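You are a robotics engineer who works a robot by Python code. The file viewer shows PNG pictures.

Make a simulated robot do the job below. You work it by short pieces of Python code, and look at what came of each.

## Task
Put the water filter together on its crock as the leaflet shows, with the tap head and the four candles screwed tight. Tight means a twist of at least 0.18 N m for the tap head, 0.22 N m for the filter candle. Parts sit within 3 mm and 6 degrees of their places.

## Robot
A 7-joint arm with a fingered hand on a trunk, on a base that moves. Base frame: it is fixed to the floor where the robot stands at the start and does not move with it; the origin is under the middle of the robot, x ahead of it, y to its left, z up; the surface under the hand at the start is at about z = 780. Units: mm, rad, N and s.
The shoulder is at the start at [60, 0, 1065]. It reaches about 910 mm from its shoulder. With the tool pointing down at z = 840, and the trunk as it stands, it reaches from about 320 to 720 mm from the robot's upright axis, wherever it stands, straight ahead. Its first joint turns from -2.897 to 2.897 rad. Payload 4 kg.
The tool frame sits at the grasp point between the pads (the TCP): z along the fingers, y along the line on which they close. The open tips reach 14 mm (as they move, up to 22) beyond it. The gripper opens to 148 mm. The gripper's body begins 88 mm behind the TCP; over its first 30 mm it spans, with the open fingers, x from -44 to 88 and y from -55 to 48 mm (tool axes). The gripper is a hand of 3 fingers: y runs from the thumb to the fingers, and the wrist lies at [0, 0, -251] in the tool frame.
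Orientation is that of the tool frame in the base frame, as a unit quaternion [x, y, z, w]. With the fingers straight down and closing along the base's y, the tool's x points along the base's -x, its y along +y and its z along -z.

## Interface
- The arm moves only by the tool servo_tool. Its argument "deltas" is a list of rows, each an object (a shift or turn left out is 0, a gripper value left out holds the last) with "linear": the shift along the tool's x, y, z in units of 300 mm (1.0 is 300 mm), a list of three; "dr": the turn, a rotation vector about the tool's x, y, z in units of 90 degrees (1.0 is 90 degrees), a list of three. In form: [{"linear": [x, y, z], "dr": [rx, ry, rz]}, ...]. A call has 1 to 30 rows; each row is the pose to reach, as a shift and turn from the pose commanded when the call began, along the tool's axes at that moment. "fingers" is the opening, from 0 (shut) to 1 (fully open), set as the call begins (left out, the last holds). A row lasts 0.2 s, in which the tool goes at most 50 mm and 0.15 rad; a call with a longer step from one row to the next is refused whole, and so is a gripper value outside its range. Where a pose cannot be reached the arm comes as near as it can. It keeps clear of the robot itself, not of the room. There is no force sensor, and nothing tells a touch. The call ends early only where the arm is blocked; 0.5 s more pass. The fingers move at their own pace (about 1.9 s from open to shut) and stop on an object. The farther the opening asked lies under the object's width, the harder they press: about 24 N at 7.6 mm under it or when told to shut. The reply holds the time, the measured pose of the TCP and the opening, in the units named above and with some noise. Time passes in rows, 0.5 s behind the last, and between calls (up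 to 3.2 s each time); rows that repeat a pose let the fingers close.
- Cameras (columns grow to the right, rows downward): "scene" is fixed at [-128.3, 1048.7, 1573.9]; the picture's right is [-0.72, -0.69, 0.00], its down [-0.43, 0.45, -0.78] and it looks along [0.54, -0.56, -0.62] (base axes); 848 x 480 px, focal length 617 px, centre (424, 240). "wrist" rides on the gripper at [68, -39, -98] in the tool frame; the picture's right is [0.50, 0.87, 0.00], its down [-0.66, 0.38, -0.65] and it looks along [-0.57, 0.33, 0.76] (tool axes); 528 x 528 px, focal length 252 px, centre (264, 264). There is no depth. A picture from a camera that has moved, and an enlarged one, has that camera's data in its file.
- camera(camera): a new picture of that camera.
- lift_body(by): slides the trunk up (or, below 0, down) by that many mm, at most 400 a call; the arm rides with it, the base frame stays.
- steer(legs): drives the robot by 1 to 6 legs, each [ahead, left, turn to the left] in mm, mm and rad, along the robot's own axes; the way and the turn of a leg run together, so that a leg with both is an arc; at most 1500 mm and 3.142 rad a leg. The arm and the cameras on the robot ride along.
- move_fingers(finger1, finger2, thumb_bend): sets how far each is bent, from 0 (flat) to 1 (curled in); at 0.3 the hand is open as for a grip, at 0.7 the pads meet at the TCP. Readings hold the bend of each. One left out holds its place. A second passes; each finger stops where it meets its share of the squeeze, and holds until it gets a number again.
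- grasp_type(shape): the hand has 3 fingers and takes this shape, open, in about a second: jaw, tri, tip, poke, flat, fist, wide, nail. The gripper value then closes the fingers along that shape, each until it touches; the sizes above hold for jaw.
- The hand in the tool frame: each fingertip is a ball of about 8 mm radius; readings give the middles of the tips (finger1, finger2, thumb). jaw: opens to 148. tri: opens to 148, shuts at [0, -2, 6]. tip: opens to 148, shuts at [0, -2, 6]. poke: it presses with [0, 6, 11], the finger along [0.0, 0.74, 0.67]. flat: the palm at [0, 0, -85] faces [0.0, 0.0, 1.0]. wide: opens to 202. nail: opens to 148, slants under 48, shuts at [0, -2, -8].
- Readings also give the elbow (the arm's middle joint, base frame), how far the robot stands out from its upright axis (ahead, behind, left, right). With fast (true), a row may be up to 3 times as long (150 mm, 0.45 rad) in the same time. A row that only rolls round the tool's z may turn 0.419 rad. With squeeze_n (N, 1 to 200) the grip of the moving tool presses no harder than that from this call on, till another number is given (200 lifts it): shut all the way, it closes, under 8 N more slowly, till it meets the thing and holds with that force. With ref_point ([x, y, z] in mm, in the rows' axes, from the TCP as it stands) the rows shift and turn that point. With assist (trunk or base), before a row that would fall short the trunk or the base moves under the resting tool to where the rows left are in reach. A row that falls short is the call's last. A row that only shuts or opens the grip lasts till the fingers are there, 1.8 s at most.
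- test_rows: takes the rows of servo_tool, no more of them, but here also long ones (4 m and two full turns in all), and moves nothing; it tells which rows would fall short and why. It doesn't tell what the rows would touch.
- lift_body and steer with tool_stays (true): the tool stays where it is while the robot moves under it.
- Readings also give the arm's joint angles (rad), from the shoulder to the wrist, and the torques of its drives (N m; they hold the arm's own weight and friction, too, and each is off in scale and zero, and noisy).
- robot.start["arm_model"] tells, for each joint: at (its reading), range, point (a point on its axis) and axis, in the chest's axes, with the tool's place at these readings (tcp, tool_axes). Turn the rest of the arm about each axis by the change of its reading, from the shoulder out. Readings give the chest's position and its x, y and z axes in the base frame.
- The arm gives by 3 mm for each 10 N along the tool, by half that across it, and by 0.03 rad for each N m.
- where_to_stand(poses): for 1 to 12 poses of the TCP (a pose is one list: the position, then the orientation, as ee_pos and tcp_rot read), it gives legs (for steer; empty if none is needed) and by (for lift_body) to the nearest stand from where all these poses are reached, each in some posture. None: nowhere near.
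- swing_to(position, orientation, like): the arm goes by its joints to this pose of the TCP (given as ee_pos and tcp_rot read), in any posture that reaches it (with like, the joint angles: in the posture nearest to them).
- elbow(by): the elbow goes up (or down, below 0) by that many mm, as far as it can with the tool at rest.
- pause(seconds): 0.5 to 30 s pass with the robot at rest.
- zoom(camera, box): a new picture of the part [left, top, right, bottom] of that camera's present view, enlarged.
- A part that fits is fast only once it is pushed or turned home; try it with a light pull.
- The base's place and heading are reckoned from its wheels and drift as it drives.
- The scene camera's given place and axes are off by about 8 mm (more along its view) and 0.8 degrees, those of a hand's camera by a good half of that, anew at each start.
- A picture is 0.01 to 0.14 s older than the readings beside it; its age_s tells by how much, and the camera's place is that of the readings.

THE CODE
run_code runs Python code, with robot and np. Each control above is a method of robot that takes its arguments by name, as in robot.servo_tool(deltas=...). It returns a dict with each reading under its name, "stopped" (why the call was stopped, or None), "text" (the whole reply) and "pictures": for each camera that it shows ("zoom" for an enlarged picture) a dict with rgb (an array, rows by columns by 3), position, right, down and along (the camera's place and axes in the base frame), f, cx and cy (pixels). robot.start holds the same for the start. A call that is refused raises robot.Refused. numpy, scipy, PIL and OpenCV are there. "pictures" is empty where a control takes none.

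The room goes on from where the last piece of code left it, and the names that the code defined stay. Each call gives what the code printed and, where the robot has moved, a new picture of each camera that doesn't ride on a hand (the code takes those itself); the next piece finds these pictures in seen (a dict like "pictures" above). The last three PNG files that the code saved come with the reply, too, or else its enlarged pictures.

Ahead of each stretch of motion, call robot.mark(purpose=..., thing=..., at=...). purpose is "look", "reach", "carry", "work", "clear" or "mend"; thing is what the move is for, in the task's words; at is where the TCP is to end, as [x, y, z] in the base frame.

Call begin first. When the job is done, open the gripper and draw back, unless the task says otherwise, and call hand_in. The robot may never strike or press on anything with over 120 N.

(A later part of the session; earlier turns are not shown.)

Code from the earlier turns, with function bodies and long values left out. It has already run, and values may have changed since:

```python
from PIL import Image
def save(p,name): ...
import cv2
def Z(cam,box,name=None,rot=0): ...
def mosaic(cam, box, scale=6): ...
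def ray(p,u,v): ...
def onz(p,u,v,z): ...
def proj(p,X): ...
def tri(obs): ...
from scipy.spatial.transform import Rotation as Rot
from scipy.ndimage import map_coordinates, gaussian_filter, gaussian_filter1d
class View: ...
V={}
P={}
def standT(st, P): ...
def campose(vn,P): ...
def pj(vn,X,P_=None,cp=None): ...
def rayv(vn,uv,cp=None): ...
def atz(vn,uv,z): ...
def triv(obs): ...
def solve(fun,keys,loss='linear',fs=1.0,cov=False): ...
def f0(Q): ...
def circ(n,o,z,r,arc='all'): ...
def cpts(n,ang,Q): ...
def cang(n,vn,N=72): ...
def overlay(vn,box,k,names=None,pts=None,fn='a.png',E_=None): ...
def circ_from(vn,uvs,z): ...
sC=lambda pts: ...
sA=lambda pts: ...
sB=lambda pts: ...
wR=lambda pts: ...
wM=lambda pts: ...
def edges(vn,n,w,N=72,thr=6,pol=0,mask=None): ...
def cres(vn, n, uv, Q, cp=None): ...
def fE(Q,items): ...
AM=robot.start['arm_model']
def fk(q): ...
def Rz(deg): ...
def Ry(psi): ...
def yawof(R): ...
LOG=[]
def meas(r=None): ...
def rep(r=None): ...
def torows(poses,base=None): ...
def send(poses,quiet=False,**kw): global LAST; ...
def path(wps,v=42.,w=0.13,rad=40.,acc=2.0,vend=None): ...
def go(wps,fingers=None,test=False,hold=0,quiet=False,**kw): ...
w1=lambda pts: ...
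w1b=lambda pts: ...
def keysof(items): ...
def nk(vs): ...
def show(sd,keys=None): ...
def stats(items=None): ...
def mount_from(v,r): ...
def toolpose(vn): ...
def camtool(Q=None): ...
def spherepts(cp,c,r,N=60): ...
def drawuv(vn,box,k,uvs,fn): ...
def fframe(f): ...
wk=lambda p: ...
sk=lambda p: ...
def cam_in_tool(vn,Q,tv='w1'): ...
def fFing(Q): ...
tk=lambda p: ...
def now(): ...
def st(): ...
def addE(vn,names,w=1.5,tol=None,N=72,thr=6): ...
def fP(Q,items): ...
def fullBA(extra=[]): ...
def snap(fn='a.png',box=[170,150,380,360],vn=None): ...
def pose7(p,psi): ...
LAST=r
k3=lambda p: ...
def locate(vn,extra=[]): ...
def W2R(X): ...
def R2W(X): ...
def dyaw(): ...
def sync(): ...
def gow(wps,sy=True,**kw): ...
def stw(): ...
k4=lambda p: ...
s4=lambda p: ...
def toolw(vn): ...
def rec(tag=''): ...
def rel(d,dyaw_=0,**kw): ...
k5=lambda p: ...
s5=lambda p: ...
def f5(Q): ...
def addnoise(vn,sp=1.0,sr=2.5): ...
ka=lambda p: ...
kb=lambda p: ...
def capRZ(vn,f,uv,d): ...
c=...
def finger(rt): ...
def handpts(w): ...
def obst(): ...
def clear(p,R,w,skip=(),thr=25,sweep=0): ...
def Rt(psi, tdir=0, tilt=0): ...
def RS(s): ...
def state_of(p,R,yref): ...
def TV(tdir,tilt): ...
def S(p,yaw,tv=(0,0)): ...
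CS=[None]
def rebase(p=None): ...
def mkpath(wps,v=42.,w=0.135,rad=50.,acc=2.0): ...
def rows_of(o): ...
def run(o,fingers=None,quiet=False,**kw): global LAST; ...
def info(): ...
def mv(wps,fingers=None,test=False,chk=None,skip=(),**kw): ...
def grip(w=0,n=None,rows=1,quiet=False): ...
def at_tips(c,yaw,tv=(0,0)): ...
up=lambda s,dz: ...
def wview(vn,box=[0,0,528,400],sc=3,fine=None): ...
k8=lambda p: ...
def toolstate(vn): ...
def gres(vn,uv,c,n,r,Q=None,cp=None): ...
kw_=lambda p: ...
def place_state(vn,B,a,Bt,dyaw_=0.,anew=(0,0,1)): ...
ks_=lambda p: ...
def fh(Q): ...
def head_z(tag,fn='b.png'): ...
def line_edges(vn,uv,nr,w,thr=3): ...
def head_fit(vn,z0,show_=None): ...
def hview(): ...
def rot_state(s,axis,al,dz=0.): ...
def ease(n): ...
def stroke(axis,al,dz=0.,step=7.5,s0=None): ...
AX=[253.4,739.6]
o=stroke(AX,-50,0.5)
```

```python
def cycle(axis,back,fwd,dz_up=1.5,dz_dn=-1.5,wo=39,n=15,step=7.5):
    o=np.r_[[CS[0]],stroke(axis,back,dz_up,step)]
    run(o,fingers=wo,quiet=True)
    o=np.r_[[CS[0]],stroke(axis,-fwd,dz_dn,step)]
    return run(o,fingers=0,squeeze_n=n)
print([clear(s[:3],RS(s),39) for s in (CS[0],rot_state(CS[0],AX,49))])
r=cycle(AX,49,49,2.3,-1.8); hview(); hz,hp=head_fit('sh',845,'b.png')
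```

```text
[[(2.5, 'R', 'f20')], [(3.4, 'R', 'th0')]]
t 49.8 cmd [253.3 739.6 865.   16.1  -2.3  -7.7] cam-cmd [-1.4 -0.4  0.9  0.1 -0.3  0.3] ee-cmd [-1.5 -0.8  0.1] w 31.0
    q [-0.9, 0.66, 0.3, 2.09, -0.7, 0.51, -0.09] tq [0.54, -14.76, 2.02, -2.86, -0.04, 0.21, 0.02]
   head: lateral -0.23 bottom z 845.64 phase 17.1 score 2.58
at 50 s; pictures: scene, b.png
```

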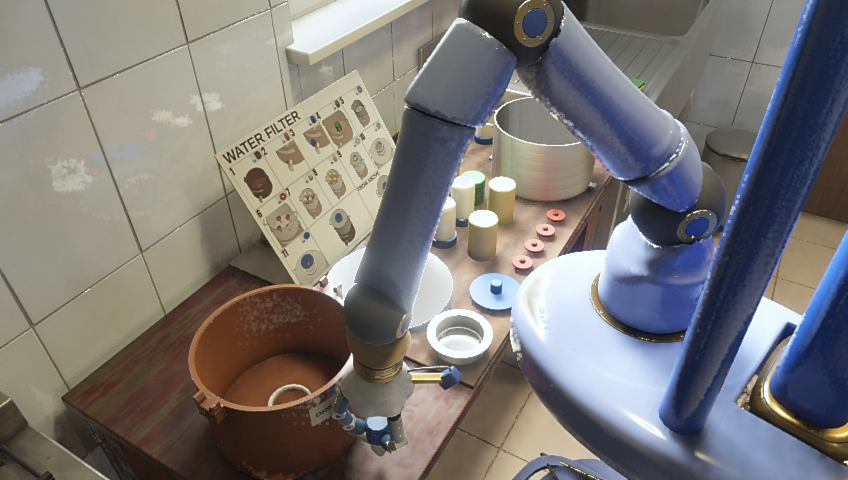

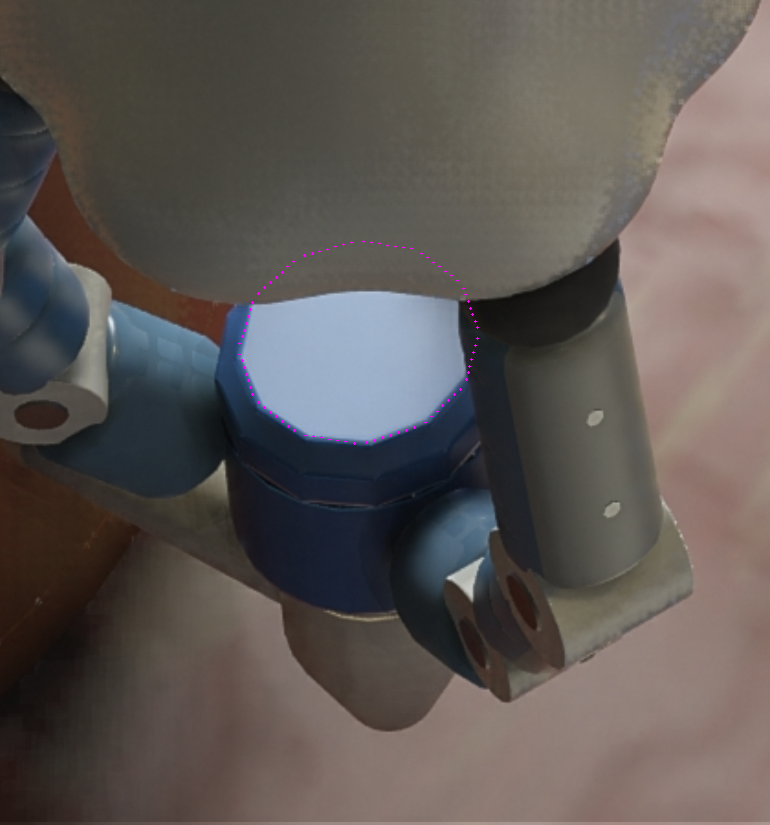

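```python
r=cycle(AX,49,49,2.0,-3.2); hview(); hz,hp=head_fit('sh',845,'b.png')
```

```text
t 55.6 cmd [253.3 739.6 863.8  16.1  -2.3  -7.7] cam-cmd [-1.1 -0.2  2.   0.1 -0.2  0.3] ee-cmd [-1.3 -0.6  1.3] w 30.7
    q [-0.88, 0.66, 0.32, 2.09, -0.72, 0.51, -0.07] tq [1.16, -12.35, 0.29, -2.66, -0.09, 0.58, 0.1]
   head: lateral -0.32 bottom z 845.34 phase 5.0 score 2.56
at 56 s; pictures: scene, b.png
```

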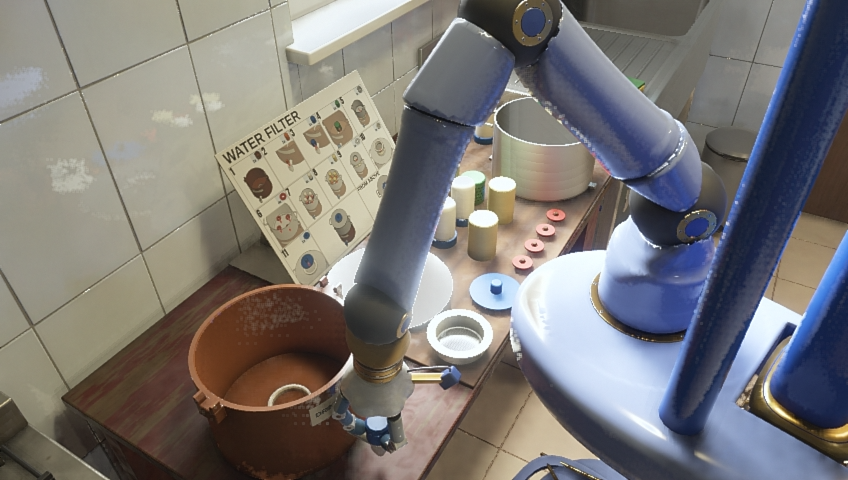

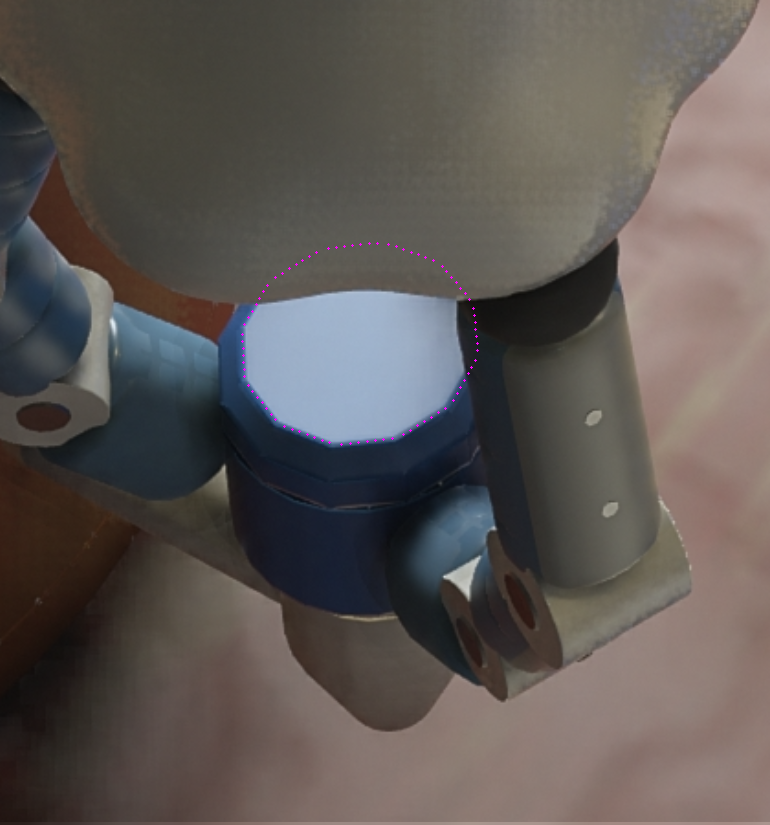

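```python
def tapstate(al,tl,zc): return at_tips([AX[0]-1.3,AX[1]-0.5,zc],42.1+al,TV(192.1+al,tl))
for tl in [14,18,22,26]:
    lim=[]
    for sg in (1,-1):
        a_=0
        while a_<90:
            s=tapstate(sg*(a_+1),tl,861); c=clear(s[:3],RS(s),39,thr=4)
            if c: break
            a_+=1
        lim.append((sg*a_,c))
    print(tl,lim)
print(CS[0],tapstate(-26,8,859)+[1.3,.5,0,0,0,0])
for tl in (18,22):
    print(robot.test_rows(deltas=rows_of([tapstate(a_,tl,861) for a_ in (-20,0,20,45,20,0,-20,-45)]))['text'])
```

```text
14 [(32, [(3.6, 'R', 'th0')]), (-34, [(3.8, 'R', 'f20')])]
18 [(37, [(3.9, 'R', 'th0')]), (-40, [(3.6, 'R', 'f20')])]
22 [(43, [(3.6, 'R', 'th0')]), (-46, [(3.4, 'R', 'f20')])]
26 [(48, [(3.9, 'R', 'th0')]), (-51, [(3.7, 'R', 'f20')])]
[253.3 739.6 863.8  16.1  -2.3  -7.7] [252.6 739.8 864.7  16.1  -1.9  -7.8]
every row is in reach
fingertips at the last pose, as now bent (base frame): [[229.0, 757.0, 855.0], [267.0, 756.0, 864.0], [247.0, 724.0, 865.0]]
every row is in reach
fingertips at the last pose, as now bent (base frame): [[230.0, 757.0, 853.0], [267.0, 756.0, 865.0], [246.0, 724.0, 866.0]]
at 56 s; pictures: scene
```

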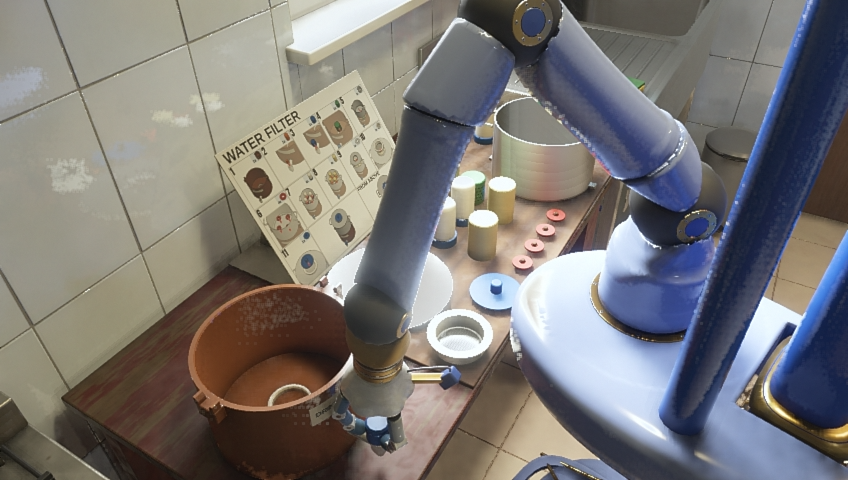

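```python
def tapcmd(al,tl,zc):
    a_=np.radians(192.1+al); d=0.5*(tl/18)**2
    return at_tips([AX[0]+d*np.cos(a_),AX[1]+d*np.sin(a_),zc],42.1+al,TV(192.1+al,tl))
def tapcycle(al0,tl0,hz,a1=36,a2=-38,tl=18,n=12,push=1.5):
    zc=hz+15; z0=CS[0][2]+RS(CS[0])[2,2]*5.8
    n1=int(np.ceil(abs(a1-al0)/7.5+0.8)); o=[CS[0]]+[tapcmd(al0+(a1-al0)*t,tl0+(tl-tl0)*min(1,t*1.5),z0+(zc-z0)*t) for t in ease(n1)]
    run(np.array(o),fingers=41,quiet=True)
    n2=int(np.ceil(abs(a1-a2)/7.5+0.8)); o=[CS[0]]+[tapcmd(a1+(a2-a1)*t,tl,zc-push*t) for t in ease(n2)]
    return run(np.array(o),fingers=0,squeeze_n=n)
r=tapcycle(-26,8,hz); hview(); hz,hp=head_fit('sh',845,'b.png'); snap('a.png',[190,120,370,300],vn='wh');
```

```text
t 62.5 cmd [251.3 740.6 864.4   4.1  -7.9 -16.2] cam-cmd [-1.3 -0.2  0.7  0.6  0.3  0.2] ee-cmd [-0.9 -2.2 -0.9] w 33.3
    q [-1.17, 0.68, 0.11, 2.05, -0.72, 0.58, 0.25] tq [1.79, -18.0, -1.17, -4.13, -0.7, 1.11, -0.03]
   head: lateral 1.63 bottom z 838.65 phase 16.6 score 0.61
at 63 s; pictures: scene, b.png, a.png
```

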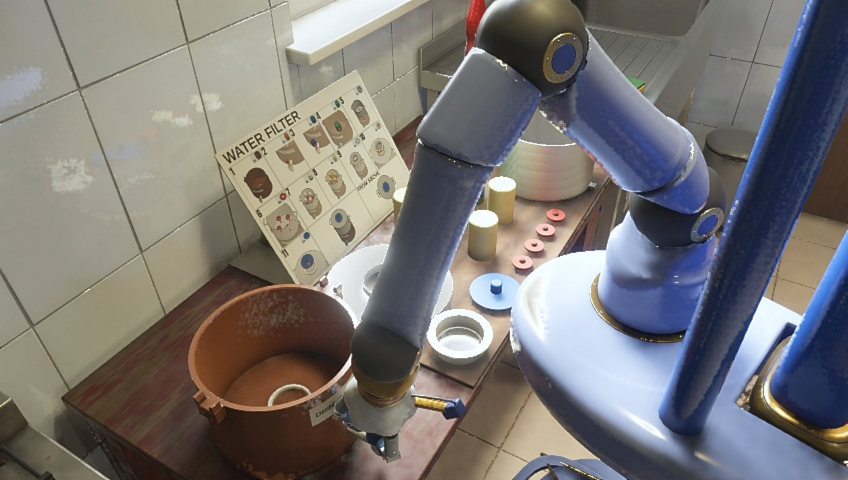

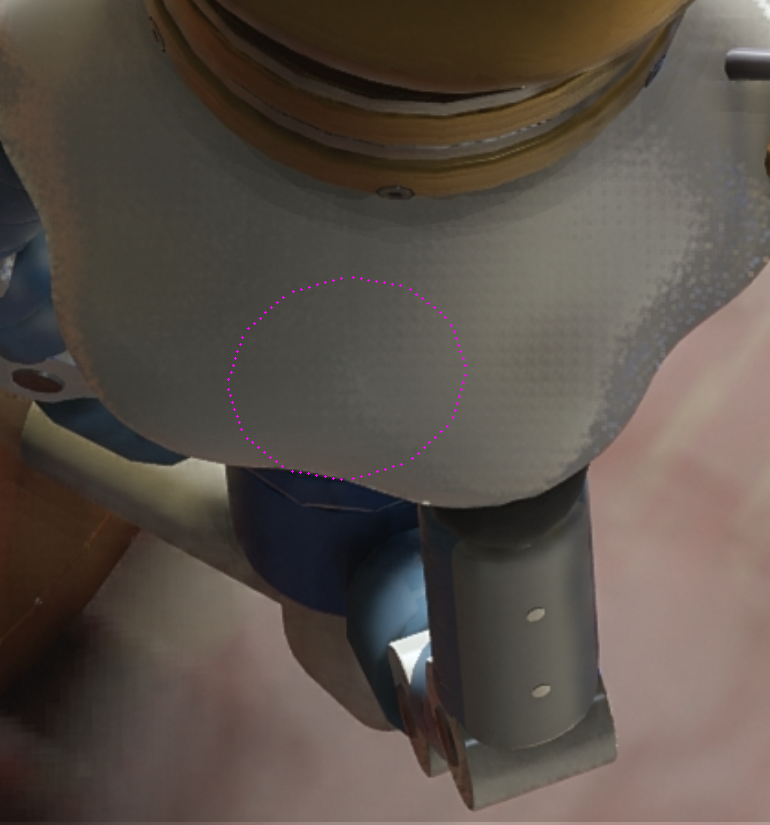

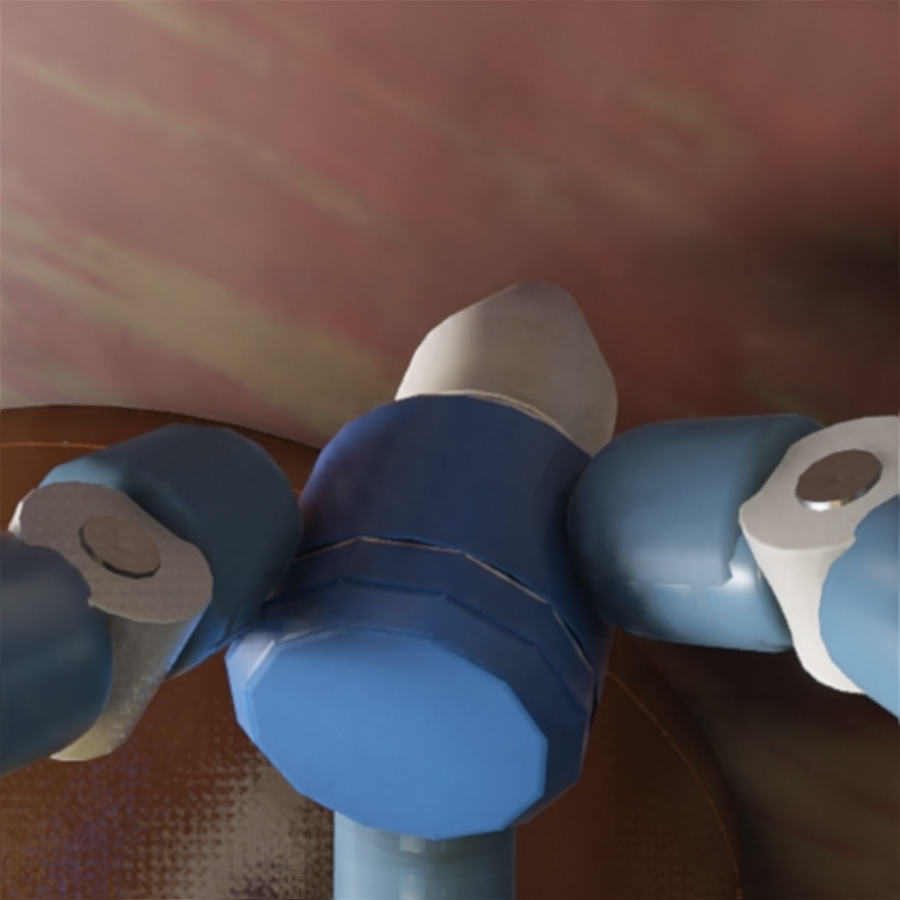

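```python
def chain(q):
    T=np.eye(4); pts=[];axs=[];Ts=[]
    for i in range(7):
        a=np.array(AM['axis'][i]);a=a/np.linalg.norm(a);p=np.array(AM['point'][i]);pts.append(T[:3,:3]@p+T[:3,3]);axs.append(T[:3,:3]@a)
        R=Rot.from_rotvec(a*(q[i]-AM['at'][i])).as_matrix(); M=np.eye(4);M[:3,:3]=R;M[:3,3]=p-R@p;T=T@M;Ts.append(T.copy())
    return np.array(pts),np.array(axs),T[:3,:3]@np.array(AM['tcp'])+T[:3,3],T[:3,:3]@np.array(AM['tool_axes']).T
def gcols(q):
    pts,axs,tcp,R=chain(q); g=np.array([0,0,9.81]); cols=[]
    for X,nj in [(pts[3],3),(pts[5],5),(pts[5]+R[:,2]*130,6)]:
        cols.append([axs[i]@np.cross((X-pts[i])/1000,g) if i<nj else 0 for i in range(7)])
    return np.array(cols).T
for i,L_ in enumerate(LOG): print(i,L_['time_s'],np.round(L_['joint torques'],2).tolist(),L_['width'])
```

```text
0 3.0 [0.63, -16.15, 3.0, -5.43, -0.01, 0.0, -0.02] 32.9
1 4.8 [0.78, -18.19, 2.79, -4.86, -0.12, -0.02, 0.02] 27.6
2 6.0 [0.47, -18.6, 3.07, -4.51, -0.12, 0.0, -0.05] 27.6
3 7.3 [0.37, -18.18, 3.36, -4.85, -0.12, 0.02, -0.03] 12.6
4 19.8 [0.48, -13.98, 2.61, -3.88, -0.01, 0.05, -0.06] 14.0
5 21.0 [-0.01, -14.72, 2.32, -3.18, -0.15, 0.02, 0.04] 14.1
6 21.7 [0.11, -13.91, 2.34, -3.36, -0.15, -0.01, 0.09] 14.1
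7 22.9 [0.14, -14.68, 2.46, -3.62, -0.14, -0.01, 0.03] 14.0
8 24.2 [0.58, -14.03, 2.92, -3.69, -0.1, 0.08, 0.02] 27.4
9 29.1 [0.41, -18.97, -0.43, -4.6, -0.28, 0.02, 0.05] 44.7
10 30.8 [0.33, -20.07, -0.77, -4.29, -0.18, -0.03, 0.07] 44.7
11 31.9 [0.36, -19.42, -0.35, -4.05, -0.23, 0.1, -0.03] 31.4
12 37.8 [-0.04, -11.86, 2.06, -3.73, -0.28, -0.07, 0.03] 31.5
13 39.6 [0.91, -13.85, 2.39, -3.8, -0.14, 0.13, -0.04] 31.2
14 41.1 [0.02, -13.71, 2.54, -3.37, -0.11, 0.17, 0.07] 30.6
15 42.3 [0.44, -9.91, 1.98, -2.37, 0.1, 0.02, 0.0] 30.7
16 44.2 [0.06, -11.35, 1.17, -2.45, 0.06, 0.05, 0.0] 30.7
17 47.1 [0.63, -14.35, 2.02, -3.26, -0.12, -0.01, -0.01] 37.8
18 49.8 [0.54, -14.76, 2.02, -2.86, -0.04, 0.21, 0.02] 31.0
19 52.8 [0.77, -13.61, 2.56, -3.94, -0.07, 0.01, -0.03] 37.6
20 55.6 [1.16, -12.35, 0.29, -2.66, -0.09, 0.58, 0.1] 30.7
21 59.1 [-0.31, -12.9, 0.65, -2.71, 0.03, 0.21, 0.0] 41.0
22 62.5 [1.79, -18.0, -1.17, -4.13, -0.7, 1.11, -0.03] 33.3
at 63 s; pictures: none, as the robot has not moved
```

```python
FREE=[robot.start]+[LOG[i] for i in [0,1,2,3,4,5,6,7,8,9,10,11,12,13,17,19]]
SIG=np.array([0.3,0.45,0.3,0.25,0.07,0.07,0.04])
def fitgrav():
    global GM,GZ
    A=[];b=[]
    for L_ in FREE:
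        A.append(np.c_[gcols(L_['joint angles']),np.eye(7)]/SIG[:,None]); b.append(np.array(L_['joint torques'])/SIG)
    x=np.linalg.lstsq(np.concatenate(A),np.concatenate(b),rcond=None)[0]; GM,GZ=x[:3],x[3:]
    return x,((np.concatenate(A)@x-np.concatenate(b)).reshape(-1,7)*SIG).std(0)
np.set_printoptions(precision=2); print(fitgrav())
def wrench(L_=None,pr=True):
    L_=L_ or LAST; q=L_['joint angles']; pts,axs,tcp,R=chain(q); c=tcp+R[:,2]*5.8
    res=np.array(L_['joint torques'])-gcols(q)@GM-GZ   # torque the arm exerts beyond its weight
    J=np.c_[np.cross(axs,(c-pts)/1000),axs]
    pri=np.diag([1/30,1/30,1/30,1/.5,1/.5,1/1.])
    w=np.linalg.lstsq(np.r_[J/SIG[:,None],pri],np.r_[res/SIG,np.zeros(6)],rcond=None)[0]
    if pr: print('   load by hand: F',np.round(w[:3],1),'M',np.round(w[3:],2).tolist(),'res',np.round(res,2).tolist())
    return w
for i in range(14,23): print(i,end=''); wrench(LOG[i])
np.set_printoptions(precision=1)
drawuv('sh',[345,390,415,465],11,[pj('s0',np.stack([252+17.9*np.cos(np.linspace(0,6.28,60)),739+17.9*np.sin(np.linspace(0,6.28,60)),np.full(60,z)],1)) for z in (845.3,845.3+22.2)],'b.png')
V['wf']=View('wrist',2,stand=1); Image.fromarray(V['wf'].render([0,0,528,528],2)).save('a.png')
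```

```text
(array([ 3.65,  0.79,  0.98,  0.4 ,  0.03,  0.41, -0.6 , -0.09,  0.03,
        0.  ]), array([0.3 , 0.41, 0.22, 0.28, 0.05, 0.05, 0.04]))
14   load by hand: F [-0.7  1.4 -0.9] M [-0.46, -0.26, -0.14] res [-0.38, 0.47, 0.29, -0.12, 0.05, 0.17, 0.07]
15   load by hand: F [  0.8   2.9 -10.3] M [-0.74, 0.41, -0.06] res [0.04, 4.32, -0.26, 0.86, 0.25, 0.02, -0.0]
16   load by hand: F [ 0.3  1.7 -8.6] M [-0.52, 0.18, -0.08] res [-0.34, 3.59, -0.43, 0.98, 0.22, -0.07, -0.0]
17   load by hand: F [ 0.5 -0.4  0.4] M [0.06, 0.22, 0.03] res [0.23, -0.12, -0.18, -0.03, 0.03, -0.02, -0.01]
18   load by hand: F [-0.8 -1.1  0.3] M [0.14, 0.03, 0.0] res [0.14, 0.23, 0.41, 0.57, 0.12, 0.09, 0.02]
19   load by hand: F [ 1.4  2.1 -0.5] M [-0.58, 0.51, -0.01] res [0.37, 0.63, 0.25, -0.69, 0.09, -0.0, -0.03]
20   load by hand: F [ 2.1  0.2 -6.1] M [-0.53, 0.14, -0.18] res [0.76, 2.64, -1.39, 0.76, 0.07, 0.46, 0.1]
21   load by hand: F [-0.9  0.9 -0.8] M [-0.52, -0.17, -0.17] res [-0.71, 0.57, -0.09, 0.2, 0.16, -0.05, -0.0]
22   load by hand: F [ 3.2 -1.6  6.4] M [0.1, 0.2, 0.03] res [1.39, -2.55, -1.84, -0.76, -0.47, 0.81, -0.03]
at 63 s; pictures: b.png, a.png
```

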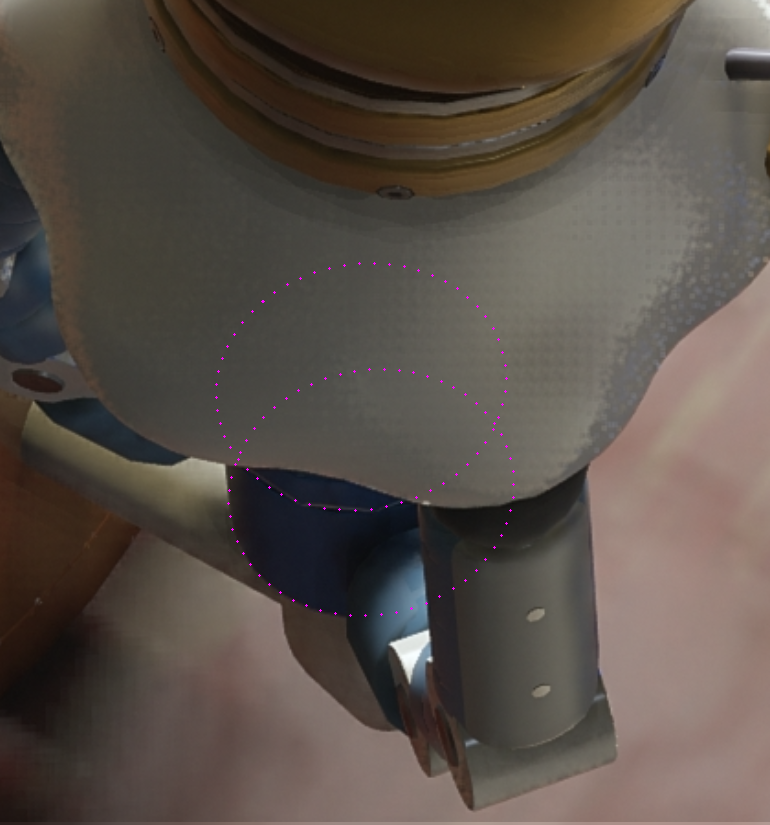

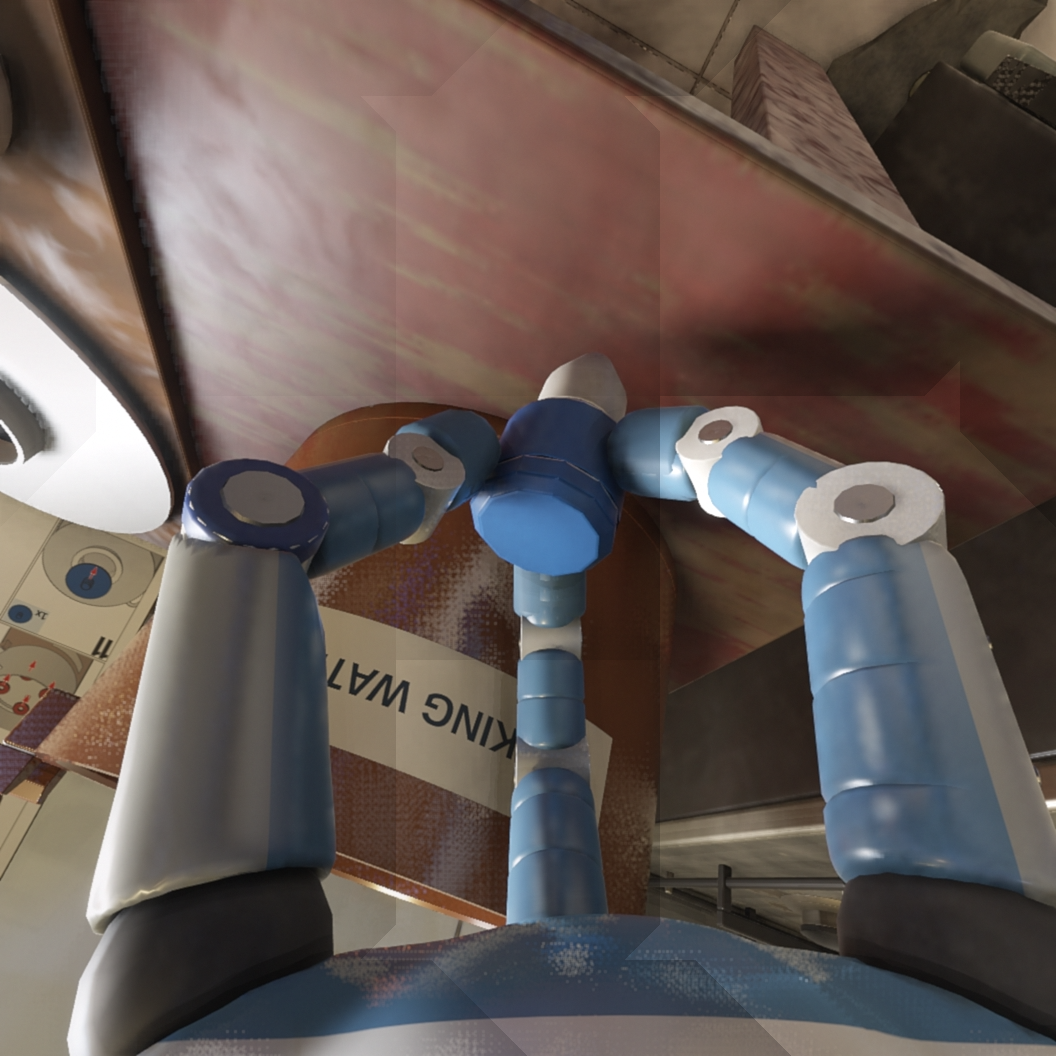

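```python
def tapback(al0,hz,a1=36,tl=18):
    zc=hz+15; z0=CS[0][2]+RS(CS[0])[2,2]*5.8
    n1=int(np.ceil(abs(a1-al0)/7.5+0.8)); o=[CS[0]]+[tapcmd(al0+(a1-al0)*t,tl,z0+(zc-z0)*t) for t in ease(n1)]
    run(np.array(o),fingers=41,quiet=True); wrench()
def tapfwd(hz,a1=36,a2=-38,tl=18,n=12,push=2.5):
    zc=hz+15; n2=int(np.ceil(abs(a1-a2)/7.5+0.8)); o=[CS[0]]+[tapcmd(a1+(a2-a1)*t,tl,zc-push*min(1,1.5*t)) for t in ease(n2)]
    run(np.array(o),fingers=0,squeeze_n=n); wrench()
hz=845.3
tapback(-38,hz); hview(); hz,hp=head_fit('sh',845,'b.png'); snap('a.png',[190,120,370,300],vn='wh');
```

```text
load by hand: F [ 0.4 -0.  -1.4] M [0.18, -0.01, 0.07] res [0.15, 0.33, -0.05, 0.04, -0.08, 0.03, -0.01]
   head: lateral 0.32 bottom z 844.63 phase 21.7 score 1.71
at 67 s; pictures: scene, b.png, a.png
```

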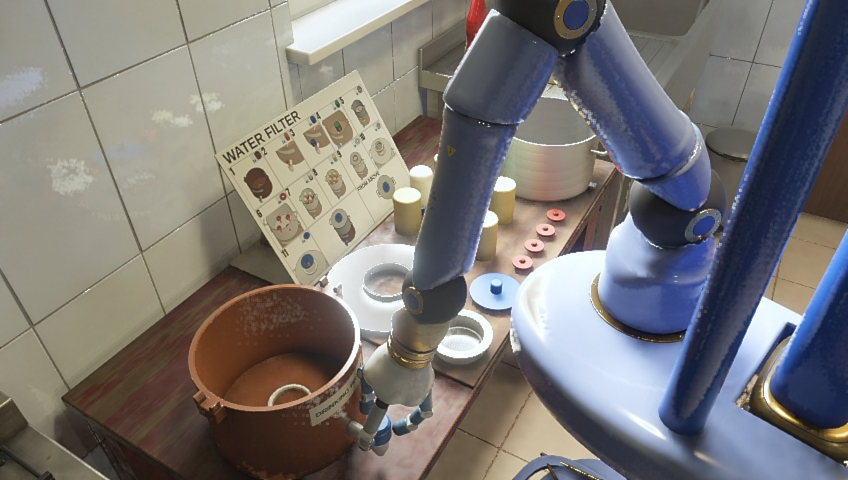

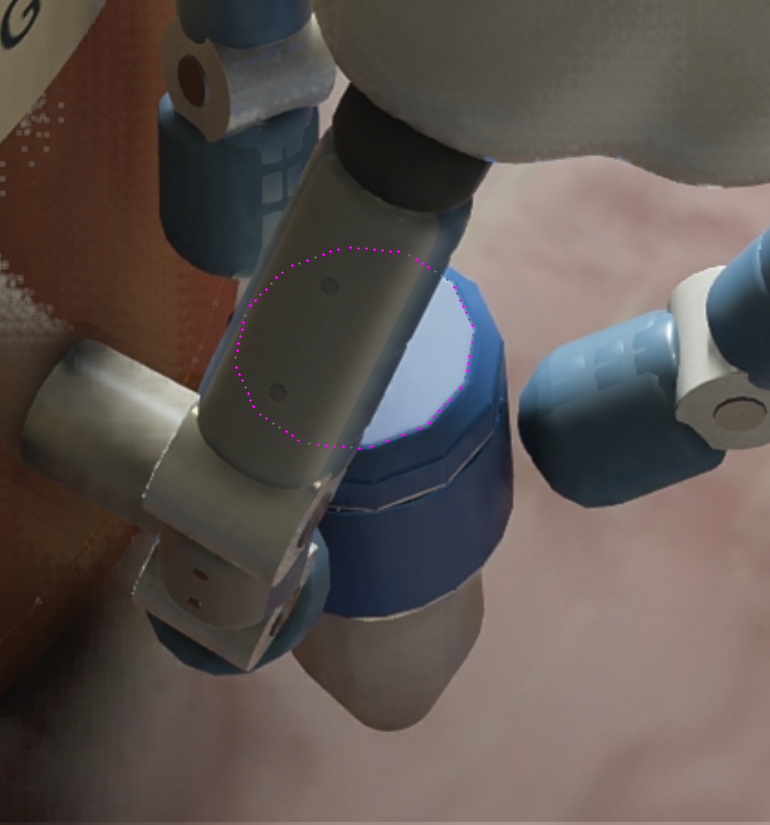

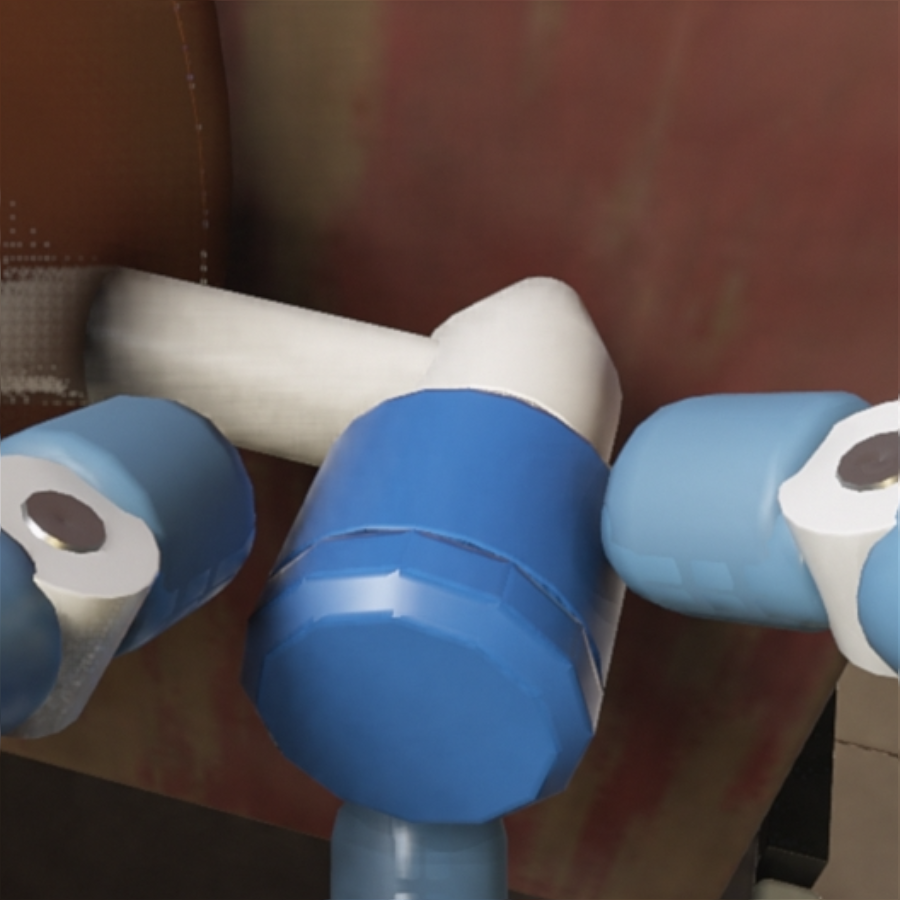

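```python
for i in range(2):
    tapfwd(hz); snap('a.png',[190,120,370,300],vn='wh')
    if LAST['joint torques'][6]>0.13: break
    tapback(-38,hz-0.6); hview(); hz,hp=head_fit('sh',hz-0.5,'b.png')
```

```text
t 70.0 cmd [251.3 740.6 862.6   4.1  -7.9 -16.2] cam-cmd [-2.1  0.8  2.5  0.1 -0.1  0.2] ee-cmd [-2.8 -1.3  2.1] w 34.2
    q [-1.2, 0.68, 0.08, 2.05, -0.69, 0.58, 0.23] tq [0.82, -13.29, 0.28, -3.04, -0.25, 0.48, -0.01]
   load by hand: F [ 1.2  1.2 -4.6] M [-0.6, -0.09, -0.15] res [0.42, 2.18, -0.23, 0.34, -0.01, 0.18, -0.01]
   load by hand: F [ 1.2  2.  -4.2] M [0.19, 0.04, -0.01] res [0.25, 0.89, 0.24, -0.6, -0.03, 0.02, 0.07]
   head: lateral 0.31 bottom z 844.15 phase 9.7 score 1.67
t 77.1 cmd [251.3 740.6 862.2   4.1  -7.9 -16.2] cam-cmd [-0.9 -0.3  1.1  0.1 -0.2  0.1] ee-cmd [-1.5 -0.6  1.4] w 34.2
    q [-1.22, 0.68, 0.06, 2.05, -0.67, 0.57, 0.22] tq [1.67, -15.76, -0.95, -4.16, -0.82, 0.36, 0.03]
   load by hand: F [ 3.7  0.5 -1. ] M [0.07, -0.21, 0.03] res [1.27, -0.24, -1.39, -0.8, -0.58, 0.06, 0.03]
   load by hand: F [ 1.   1.3 -4.6] M [0.19, -0.23, 0.09] res [-0.44, 1.38, -0.1, -0.29, 0.02, -0.0, -0.1]
   head: lateral 0.34 bottom z 843.61 phase 27.3 score 1.67
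at 81 s; pictures: scene, a.png, b.png
```

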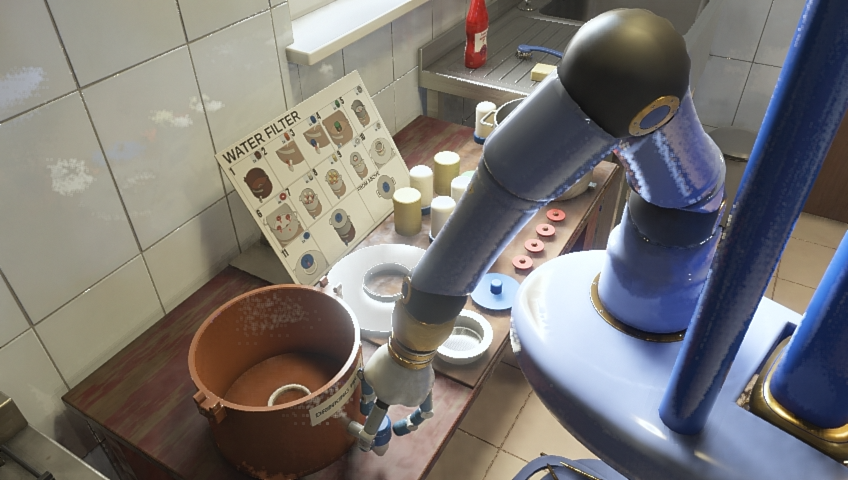

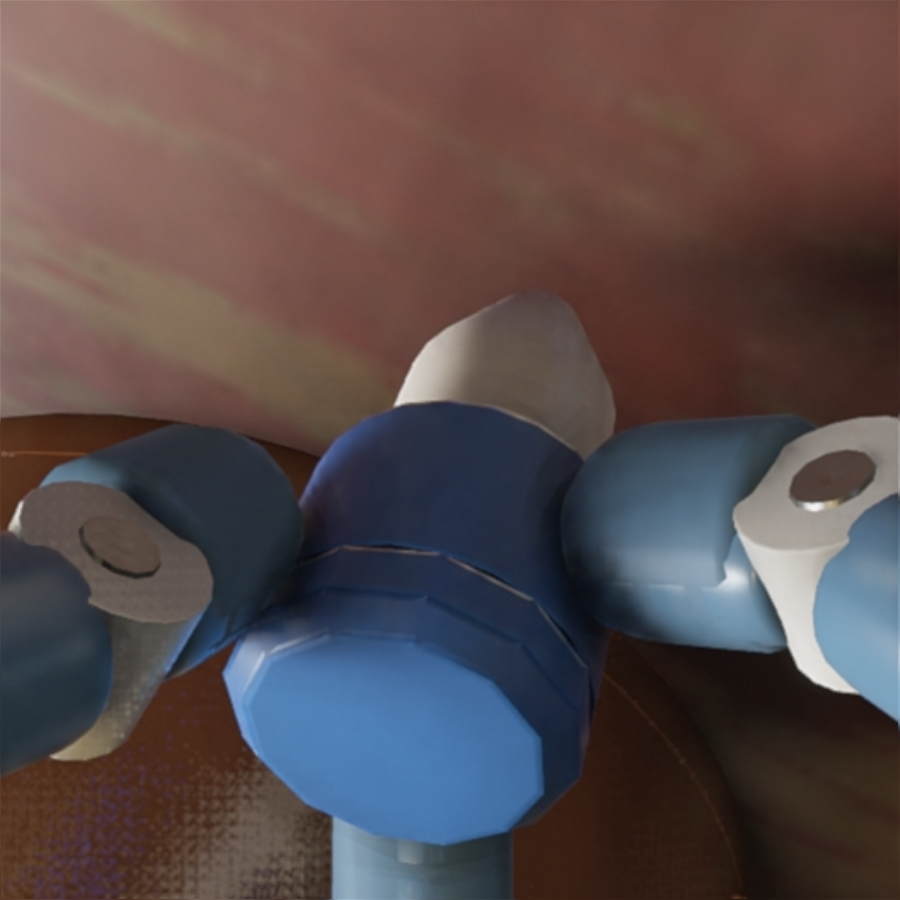

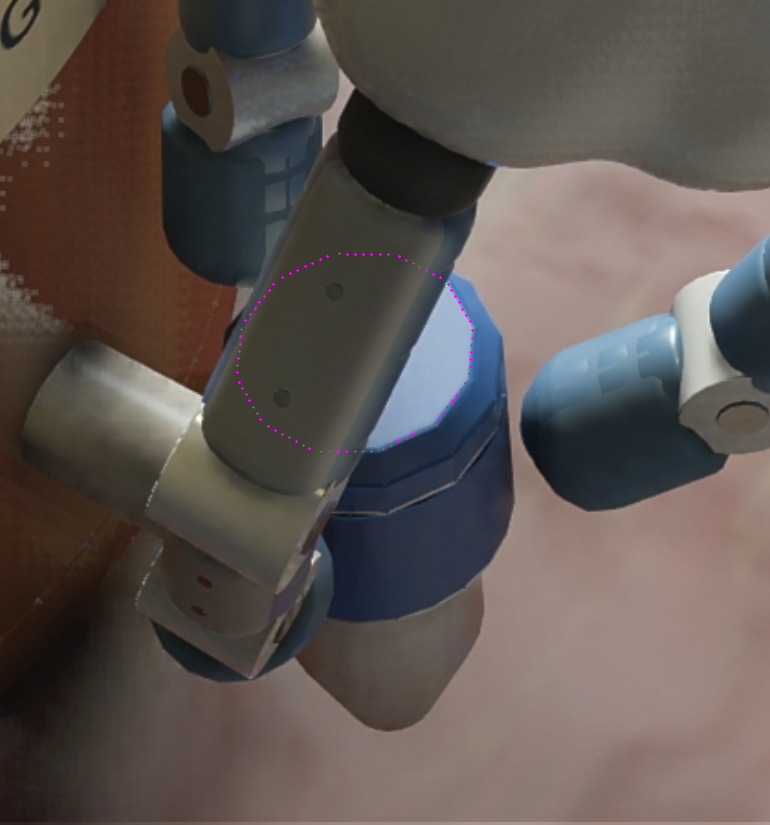

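```python
print(LAST['joint angles'],LAST['elbow'])
for i in range(3):
    tapfwd(hz,push=2.0); snap('a.png',[190,120,370,300],vn='wh')
    if LAST['joint torques'][6]>0.13: break
    hp0=hp; tapback(-38,hz-0.5); hview(); hz,hp=head_fit('sh',hz-0.5,'b.png'); print(LAST['joint angles'])
    if abs((hp0-hp-12+15)%30-15)>5: break
```

```text
[-1.686, 0.681, -0.634, 2.339, -1.29, -0.279, -0.391] [48.9, 629.7, 1388.6]
t 84.3 cmd [251.3 740.6 862.1   4.1  -7.9 -16.2] cam-cmd [-1.1  0.2  1.5 -0.1 -0.2  0.4] ee-cmd [-0.6 -1.9  0.2] w 32.7
    q [-1.21, 0.68, 0.06, 2.05, -0.67, 0.57, 0.21] tq [0.92, -16.65, -0.04, -5.58, -0.66, 0.29, -0.02]
   load by hand: F [2.8 4.  1.9] M [-0.7, 0.09, -0.19] res [0.52, -1.14, -0.48, -2.21, -0.42, -0.0, -0.02]
   load by hand: F [ 0.8  0.9 -2.5] M [-0.05, 0.01, -0.0] res [-0.05, 0.78, -0.06, -0.16, 0.0, 0.03, -0.0]
   head: lateral 0.35 bottom z 843.14 phase 16.9 score 1.70
[-1.684, 0.681, -0.632, 2.339, -1.283, -0.281, -0.4]
t 91.5 cmd [251.3 740.6 861.7   4.1  -7.9 -16.2] cam-cmd [-0.7 -0.4  1.6 -0.1 -0.   0.2] ee-cmd [-0.5 -2.   0.6] w 31.8
    q [-1.31, 0.68, -0.05, 2.05, -0.56, 0.53, 0.13] tq [0.61, -17.14, -0.68, -4.99, -0.6, -0.03, 0.02]
   load by hand: F [1.8 1.9 2.4] M [0.02, -0.06, -0.0] res [0.21, -1.65, -0.61, -1.65, -0.36, -0.3, 0.02]
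   load by hand: F [ 0.1 -0.3 -1.5] M [0.22, -0.31, -0.03] res [-0.38, 0.75, -0.61, 0.15, 0.09, 0.15, -0.0]
   head: lateral 0.31 bottom z 842.60 phase 0.8 score 1.72
[-1.606, 0.651, -0.536, 2.334, -1.253, -0.213, -0.452]
t 98.3 cmd [251.3 740.6 861.1   4.1  -7.9 -16.2] cam-cmd [-1.7 -1.1 -0.3  0.1 -0.1  0.3] ee-cmd [-1.4 -2.3 -0.1] w 31.0
    q [-1.26, 0.69, 0.0, 2.05, -0.62, 0.54, 0.18] tq [1.23, -15.03, -0.58, -3.5, -0.37, 0.6, 0.02]
   load by hand: F [ 2.   0.5 -0.8] M [-0.36, 0.07, -0.13] res [0.83, 0.5, -0.76, -0.17, -0.13, 0.32, 0.02]
   load by hand: F [ 0.8  0.8 -4. ] M [0.08, -0.09, 0.02] res [-0.09, 1.2, 0.11, 0.05, 0.01, 0.01, -0.02]
   head: lateral 0.41 bottom z 842.17 phase 18.7 score 1.66
[-1.67, 0.675, -0.613, 2.339, -1.271, -0.265, -0.408]
at 102 s; pictures: scene, a.png, b.png
```

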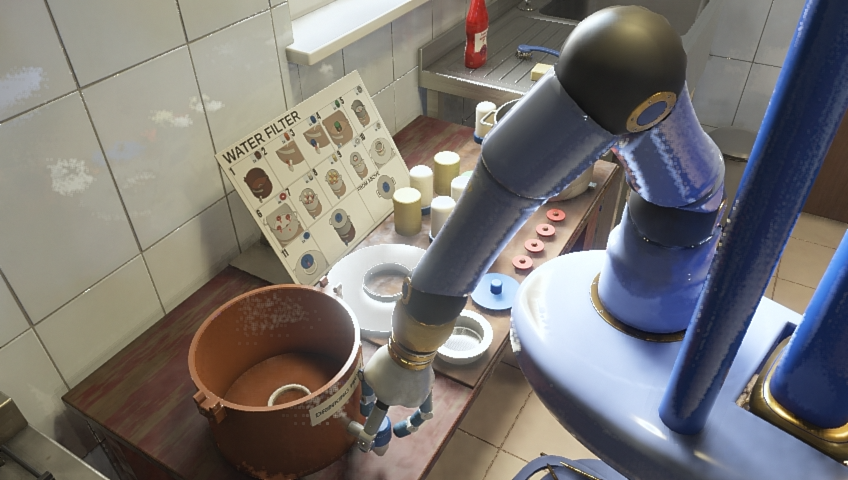

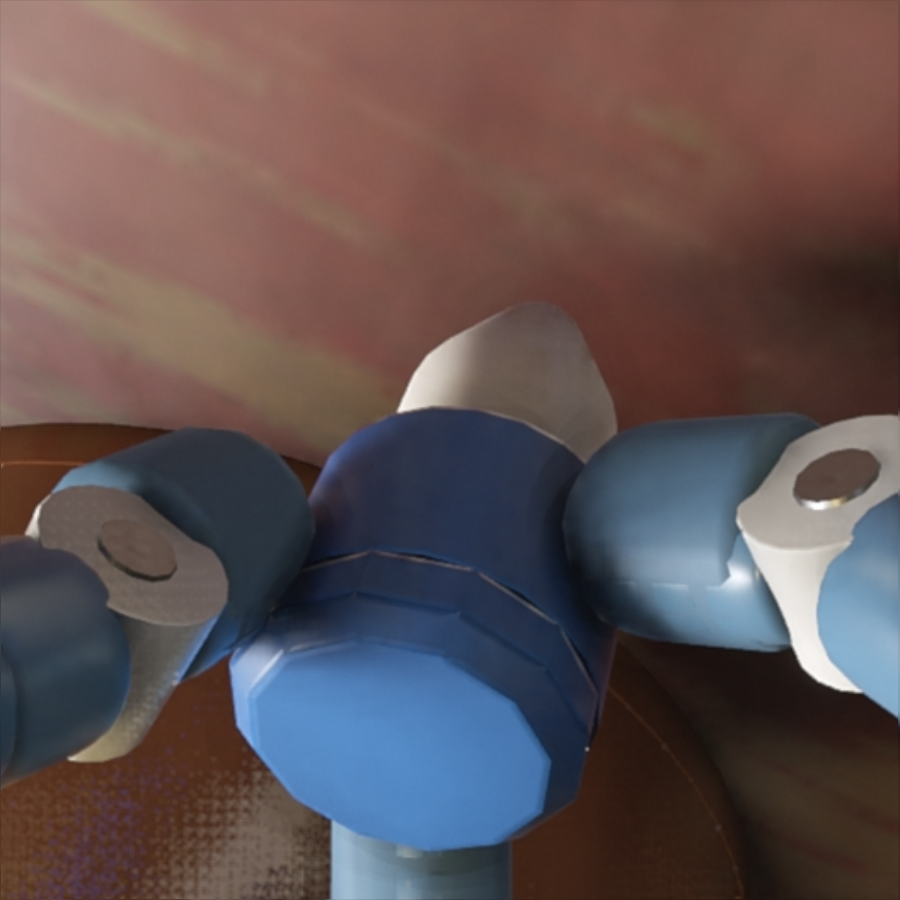

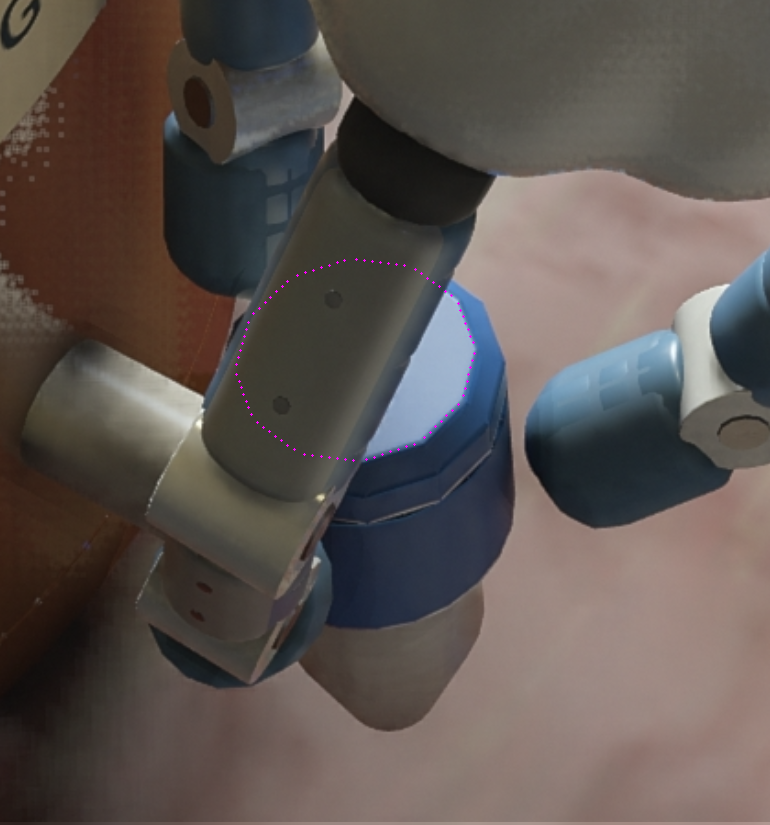

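```python
for i in range(4):
    tapfwd(hz,push=2.0); snap('a.png',[190,120,370,300],vn='wh')
    if LAST['joint torques'][6]>0.13: break
    hp0=hp; tapback(-38,hz-0.5); hview(); hz,hp=head_fit('sh',hz-0.5,'b.png')
    if abs((hp0-hp-12+15)%30-15)>5.5: break
```

```text
t 105.2 cmd [251.3 740.6 860.7   4.1  -7.9 -16.2] cam-cmd [-3.5  0.7  2.4 -0.1  0.   0. ] ee-cmd [-2.4 -1.1  1.7] w 32.2
    q [-1.24, 0.69, 0.03, 2.05, -0.66, 0.56, 0.22] tq [0.94, -14.0, -0.06, -4.1, -0.52, 0.22, 0.01]
   load by hand: F [ 2.4  2.9 -4.5] M [-0.65, -0.21, -0.16] res [0.54, 1.54, -0.38, -0.76, -0.28, -0.07, 0.01]
   load by hand: F [ 0.   0.2 -1.2] M [-0.34, 0.04, -0.09] res [0.04, 0.67, 0.19, 0.34, -0.11, 0.15, 0.04]
   head: lateral 0.48 bottom z 841.57 phase 8.0 score 1.76
t 112.0 cmd [251.3 740.6 860.1   4.1  -7.9 -16.2] cam-cmd [-2.3  0.1  1.1  0.2 -0.2  0.2] ee-cmd [-0.4 -1.7 -0.1] w 31.9
    q [-1.22, 0.69, 0.05, 2.05, -0.67, 0.56, 0.22] tq [0.4, -15.4, -0.79, -4.1, -0.53, 0.42, 0.0]
   load by hand: F [ 1.9  1.7 -1. ] M [-0.39, -0.2, -0.09] res [0.0, 0.18, -1.19, -0.76, -0.3, 0.12, -0.0]
   load by hand: F [ 0.3  0.2 -2.7] M [0.18, -0.18, 0.02] res [-0.57, 1.29, -0.46, 0.11, 0.03, 0.02, -0.02]
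   head: lateral 0.33 bottom z 841.10 phase 22.7 score 1.66
t 119.3 cmd [251.3 740.6 859.6   4.1  -7.9 -16.2] cam-cmd [-1.6 -0.8  0.5  0.1  0.   0. ] ee-cmd [-0.2 -1.3  0.2] w 32.7
    q [-1.24, 0.69, 0.02, 2.05, -0.66, 0.55, 0.21] tq [1.06, -15.96, -0.97, -3.21, -0.45, 0.93, 0.04]
   load by hand: F [ 1.5 -1.1  1.8] M [-0.13, -0.15, -0.05] res [0.66, -0.4, -1.25, 0.11, -0.22, 0.64, 0.04]
   load by hand: F [ 1.1  1.9 -4.8] M [-0.14, -0.14, -0.07] res [0.17, 1.08, 0.47, -0.28, 0.04, 0.13, 0.01]
   head: lateral 0.30 bottom z 840.66 phase 11.9 score 1.73
t 126.2 cmd [251.3 740.6 859.2   4.1  -7.9 -16.2] cam-cmd [-1.7 -1.   0.3  0.1  0.   0.2] ee-cmd [-1.1 -1.8 -1.1] w 32.8
    q [-1.22, 0.69, 0.05, 2.05, -0.68, 0.56, 0.23] tq [0.82, -17.8, -0.62, -4.51, -0.73, 0.24, 0.01]
   load by hand: F [1.9 0.  3.6] M [0.41, -0.14, 0.14] res [0.42, -2.22, -1.02, -1.2, -0.5, -0.06, 0.01]
   load by hand: F [ 0.   0.7 -2.6] M [-0.09, -0.14, -0.05] res [-0.02, 0.63, 0.49, 0.1, -0.02, 0.05, -0.0]
   head: lateral 0.34 bottom z 840.18 phase 26.9 score 1.67
at 130 s; pictures: scene, a.png, b.png
```

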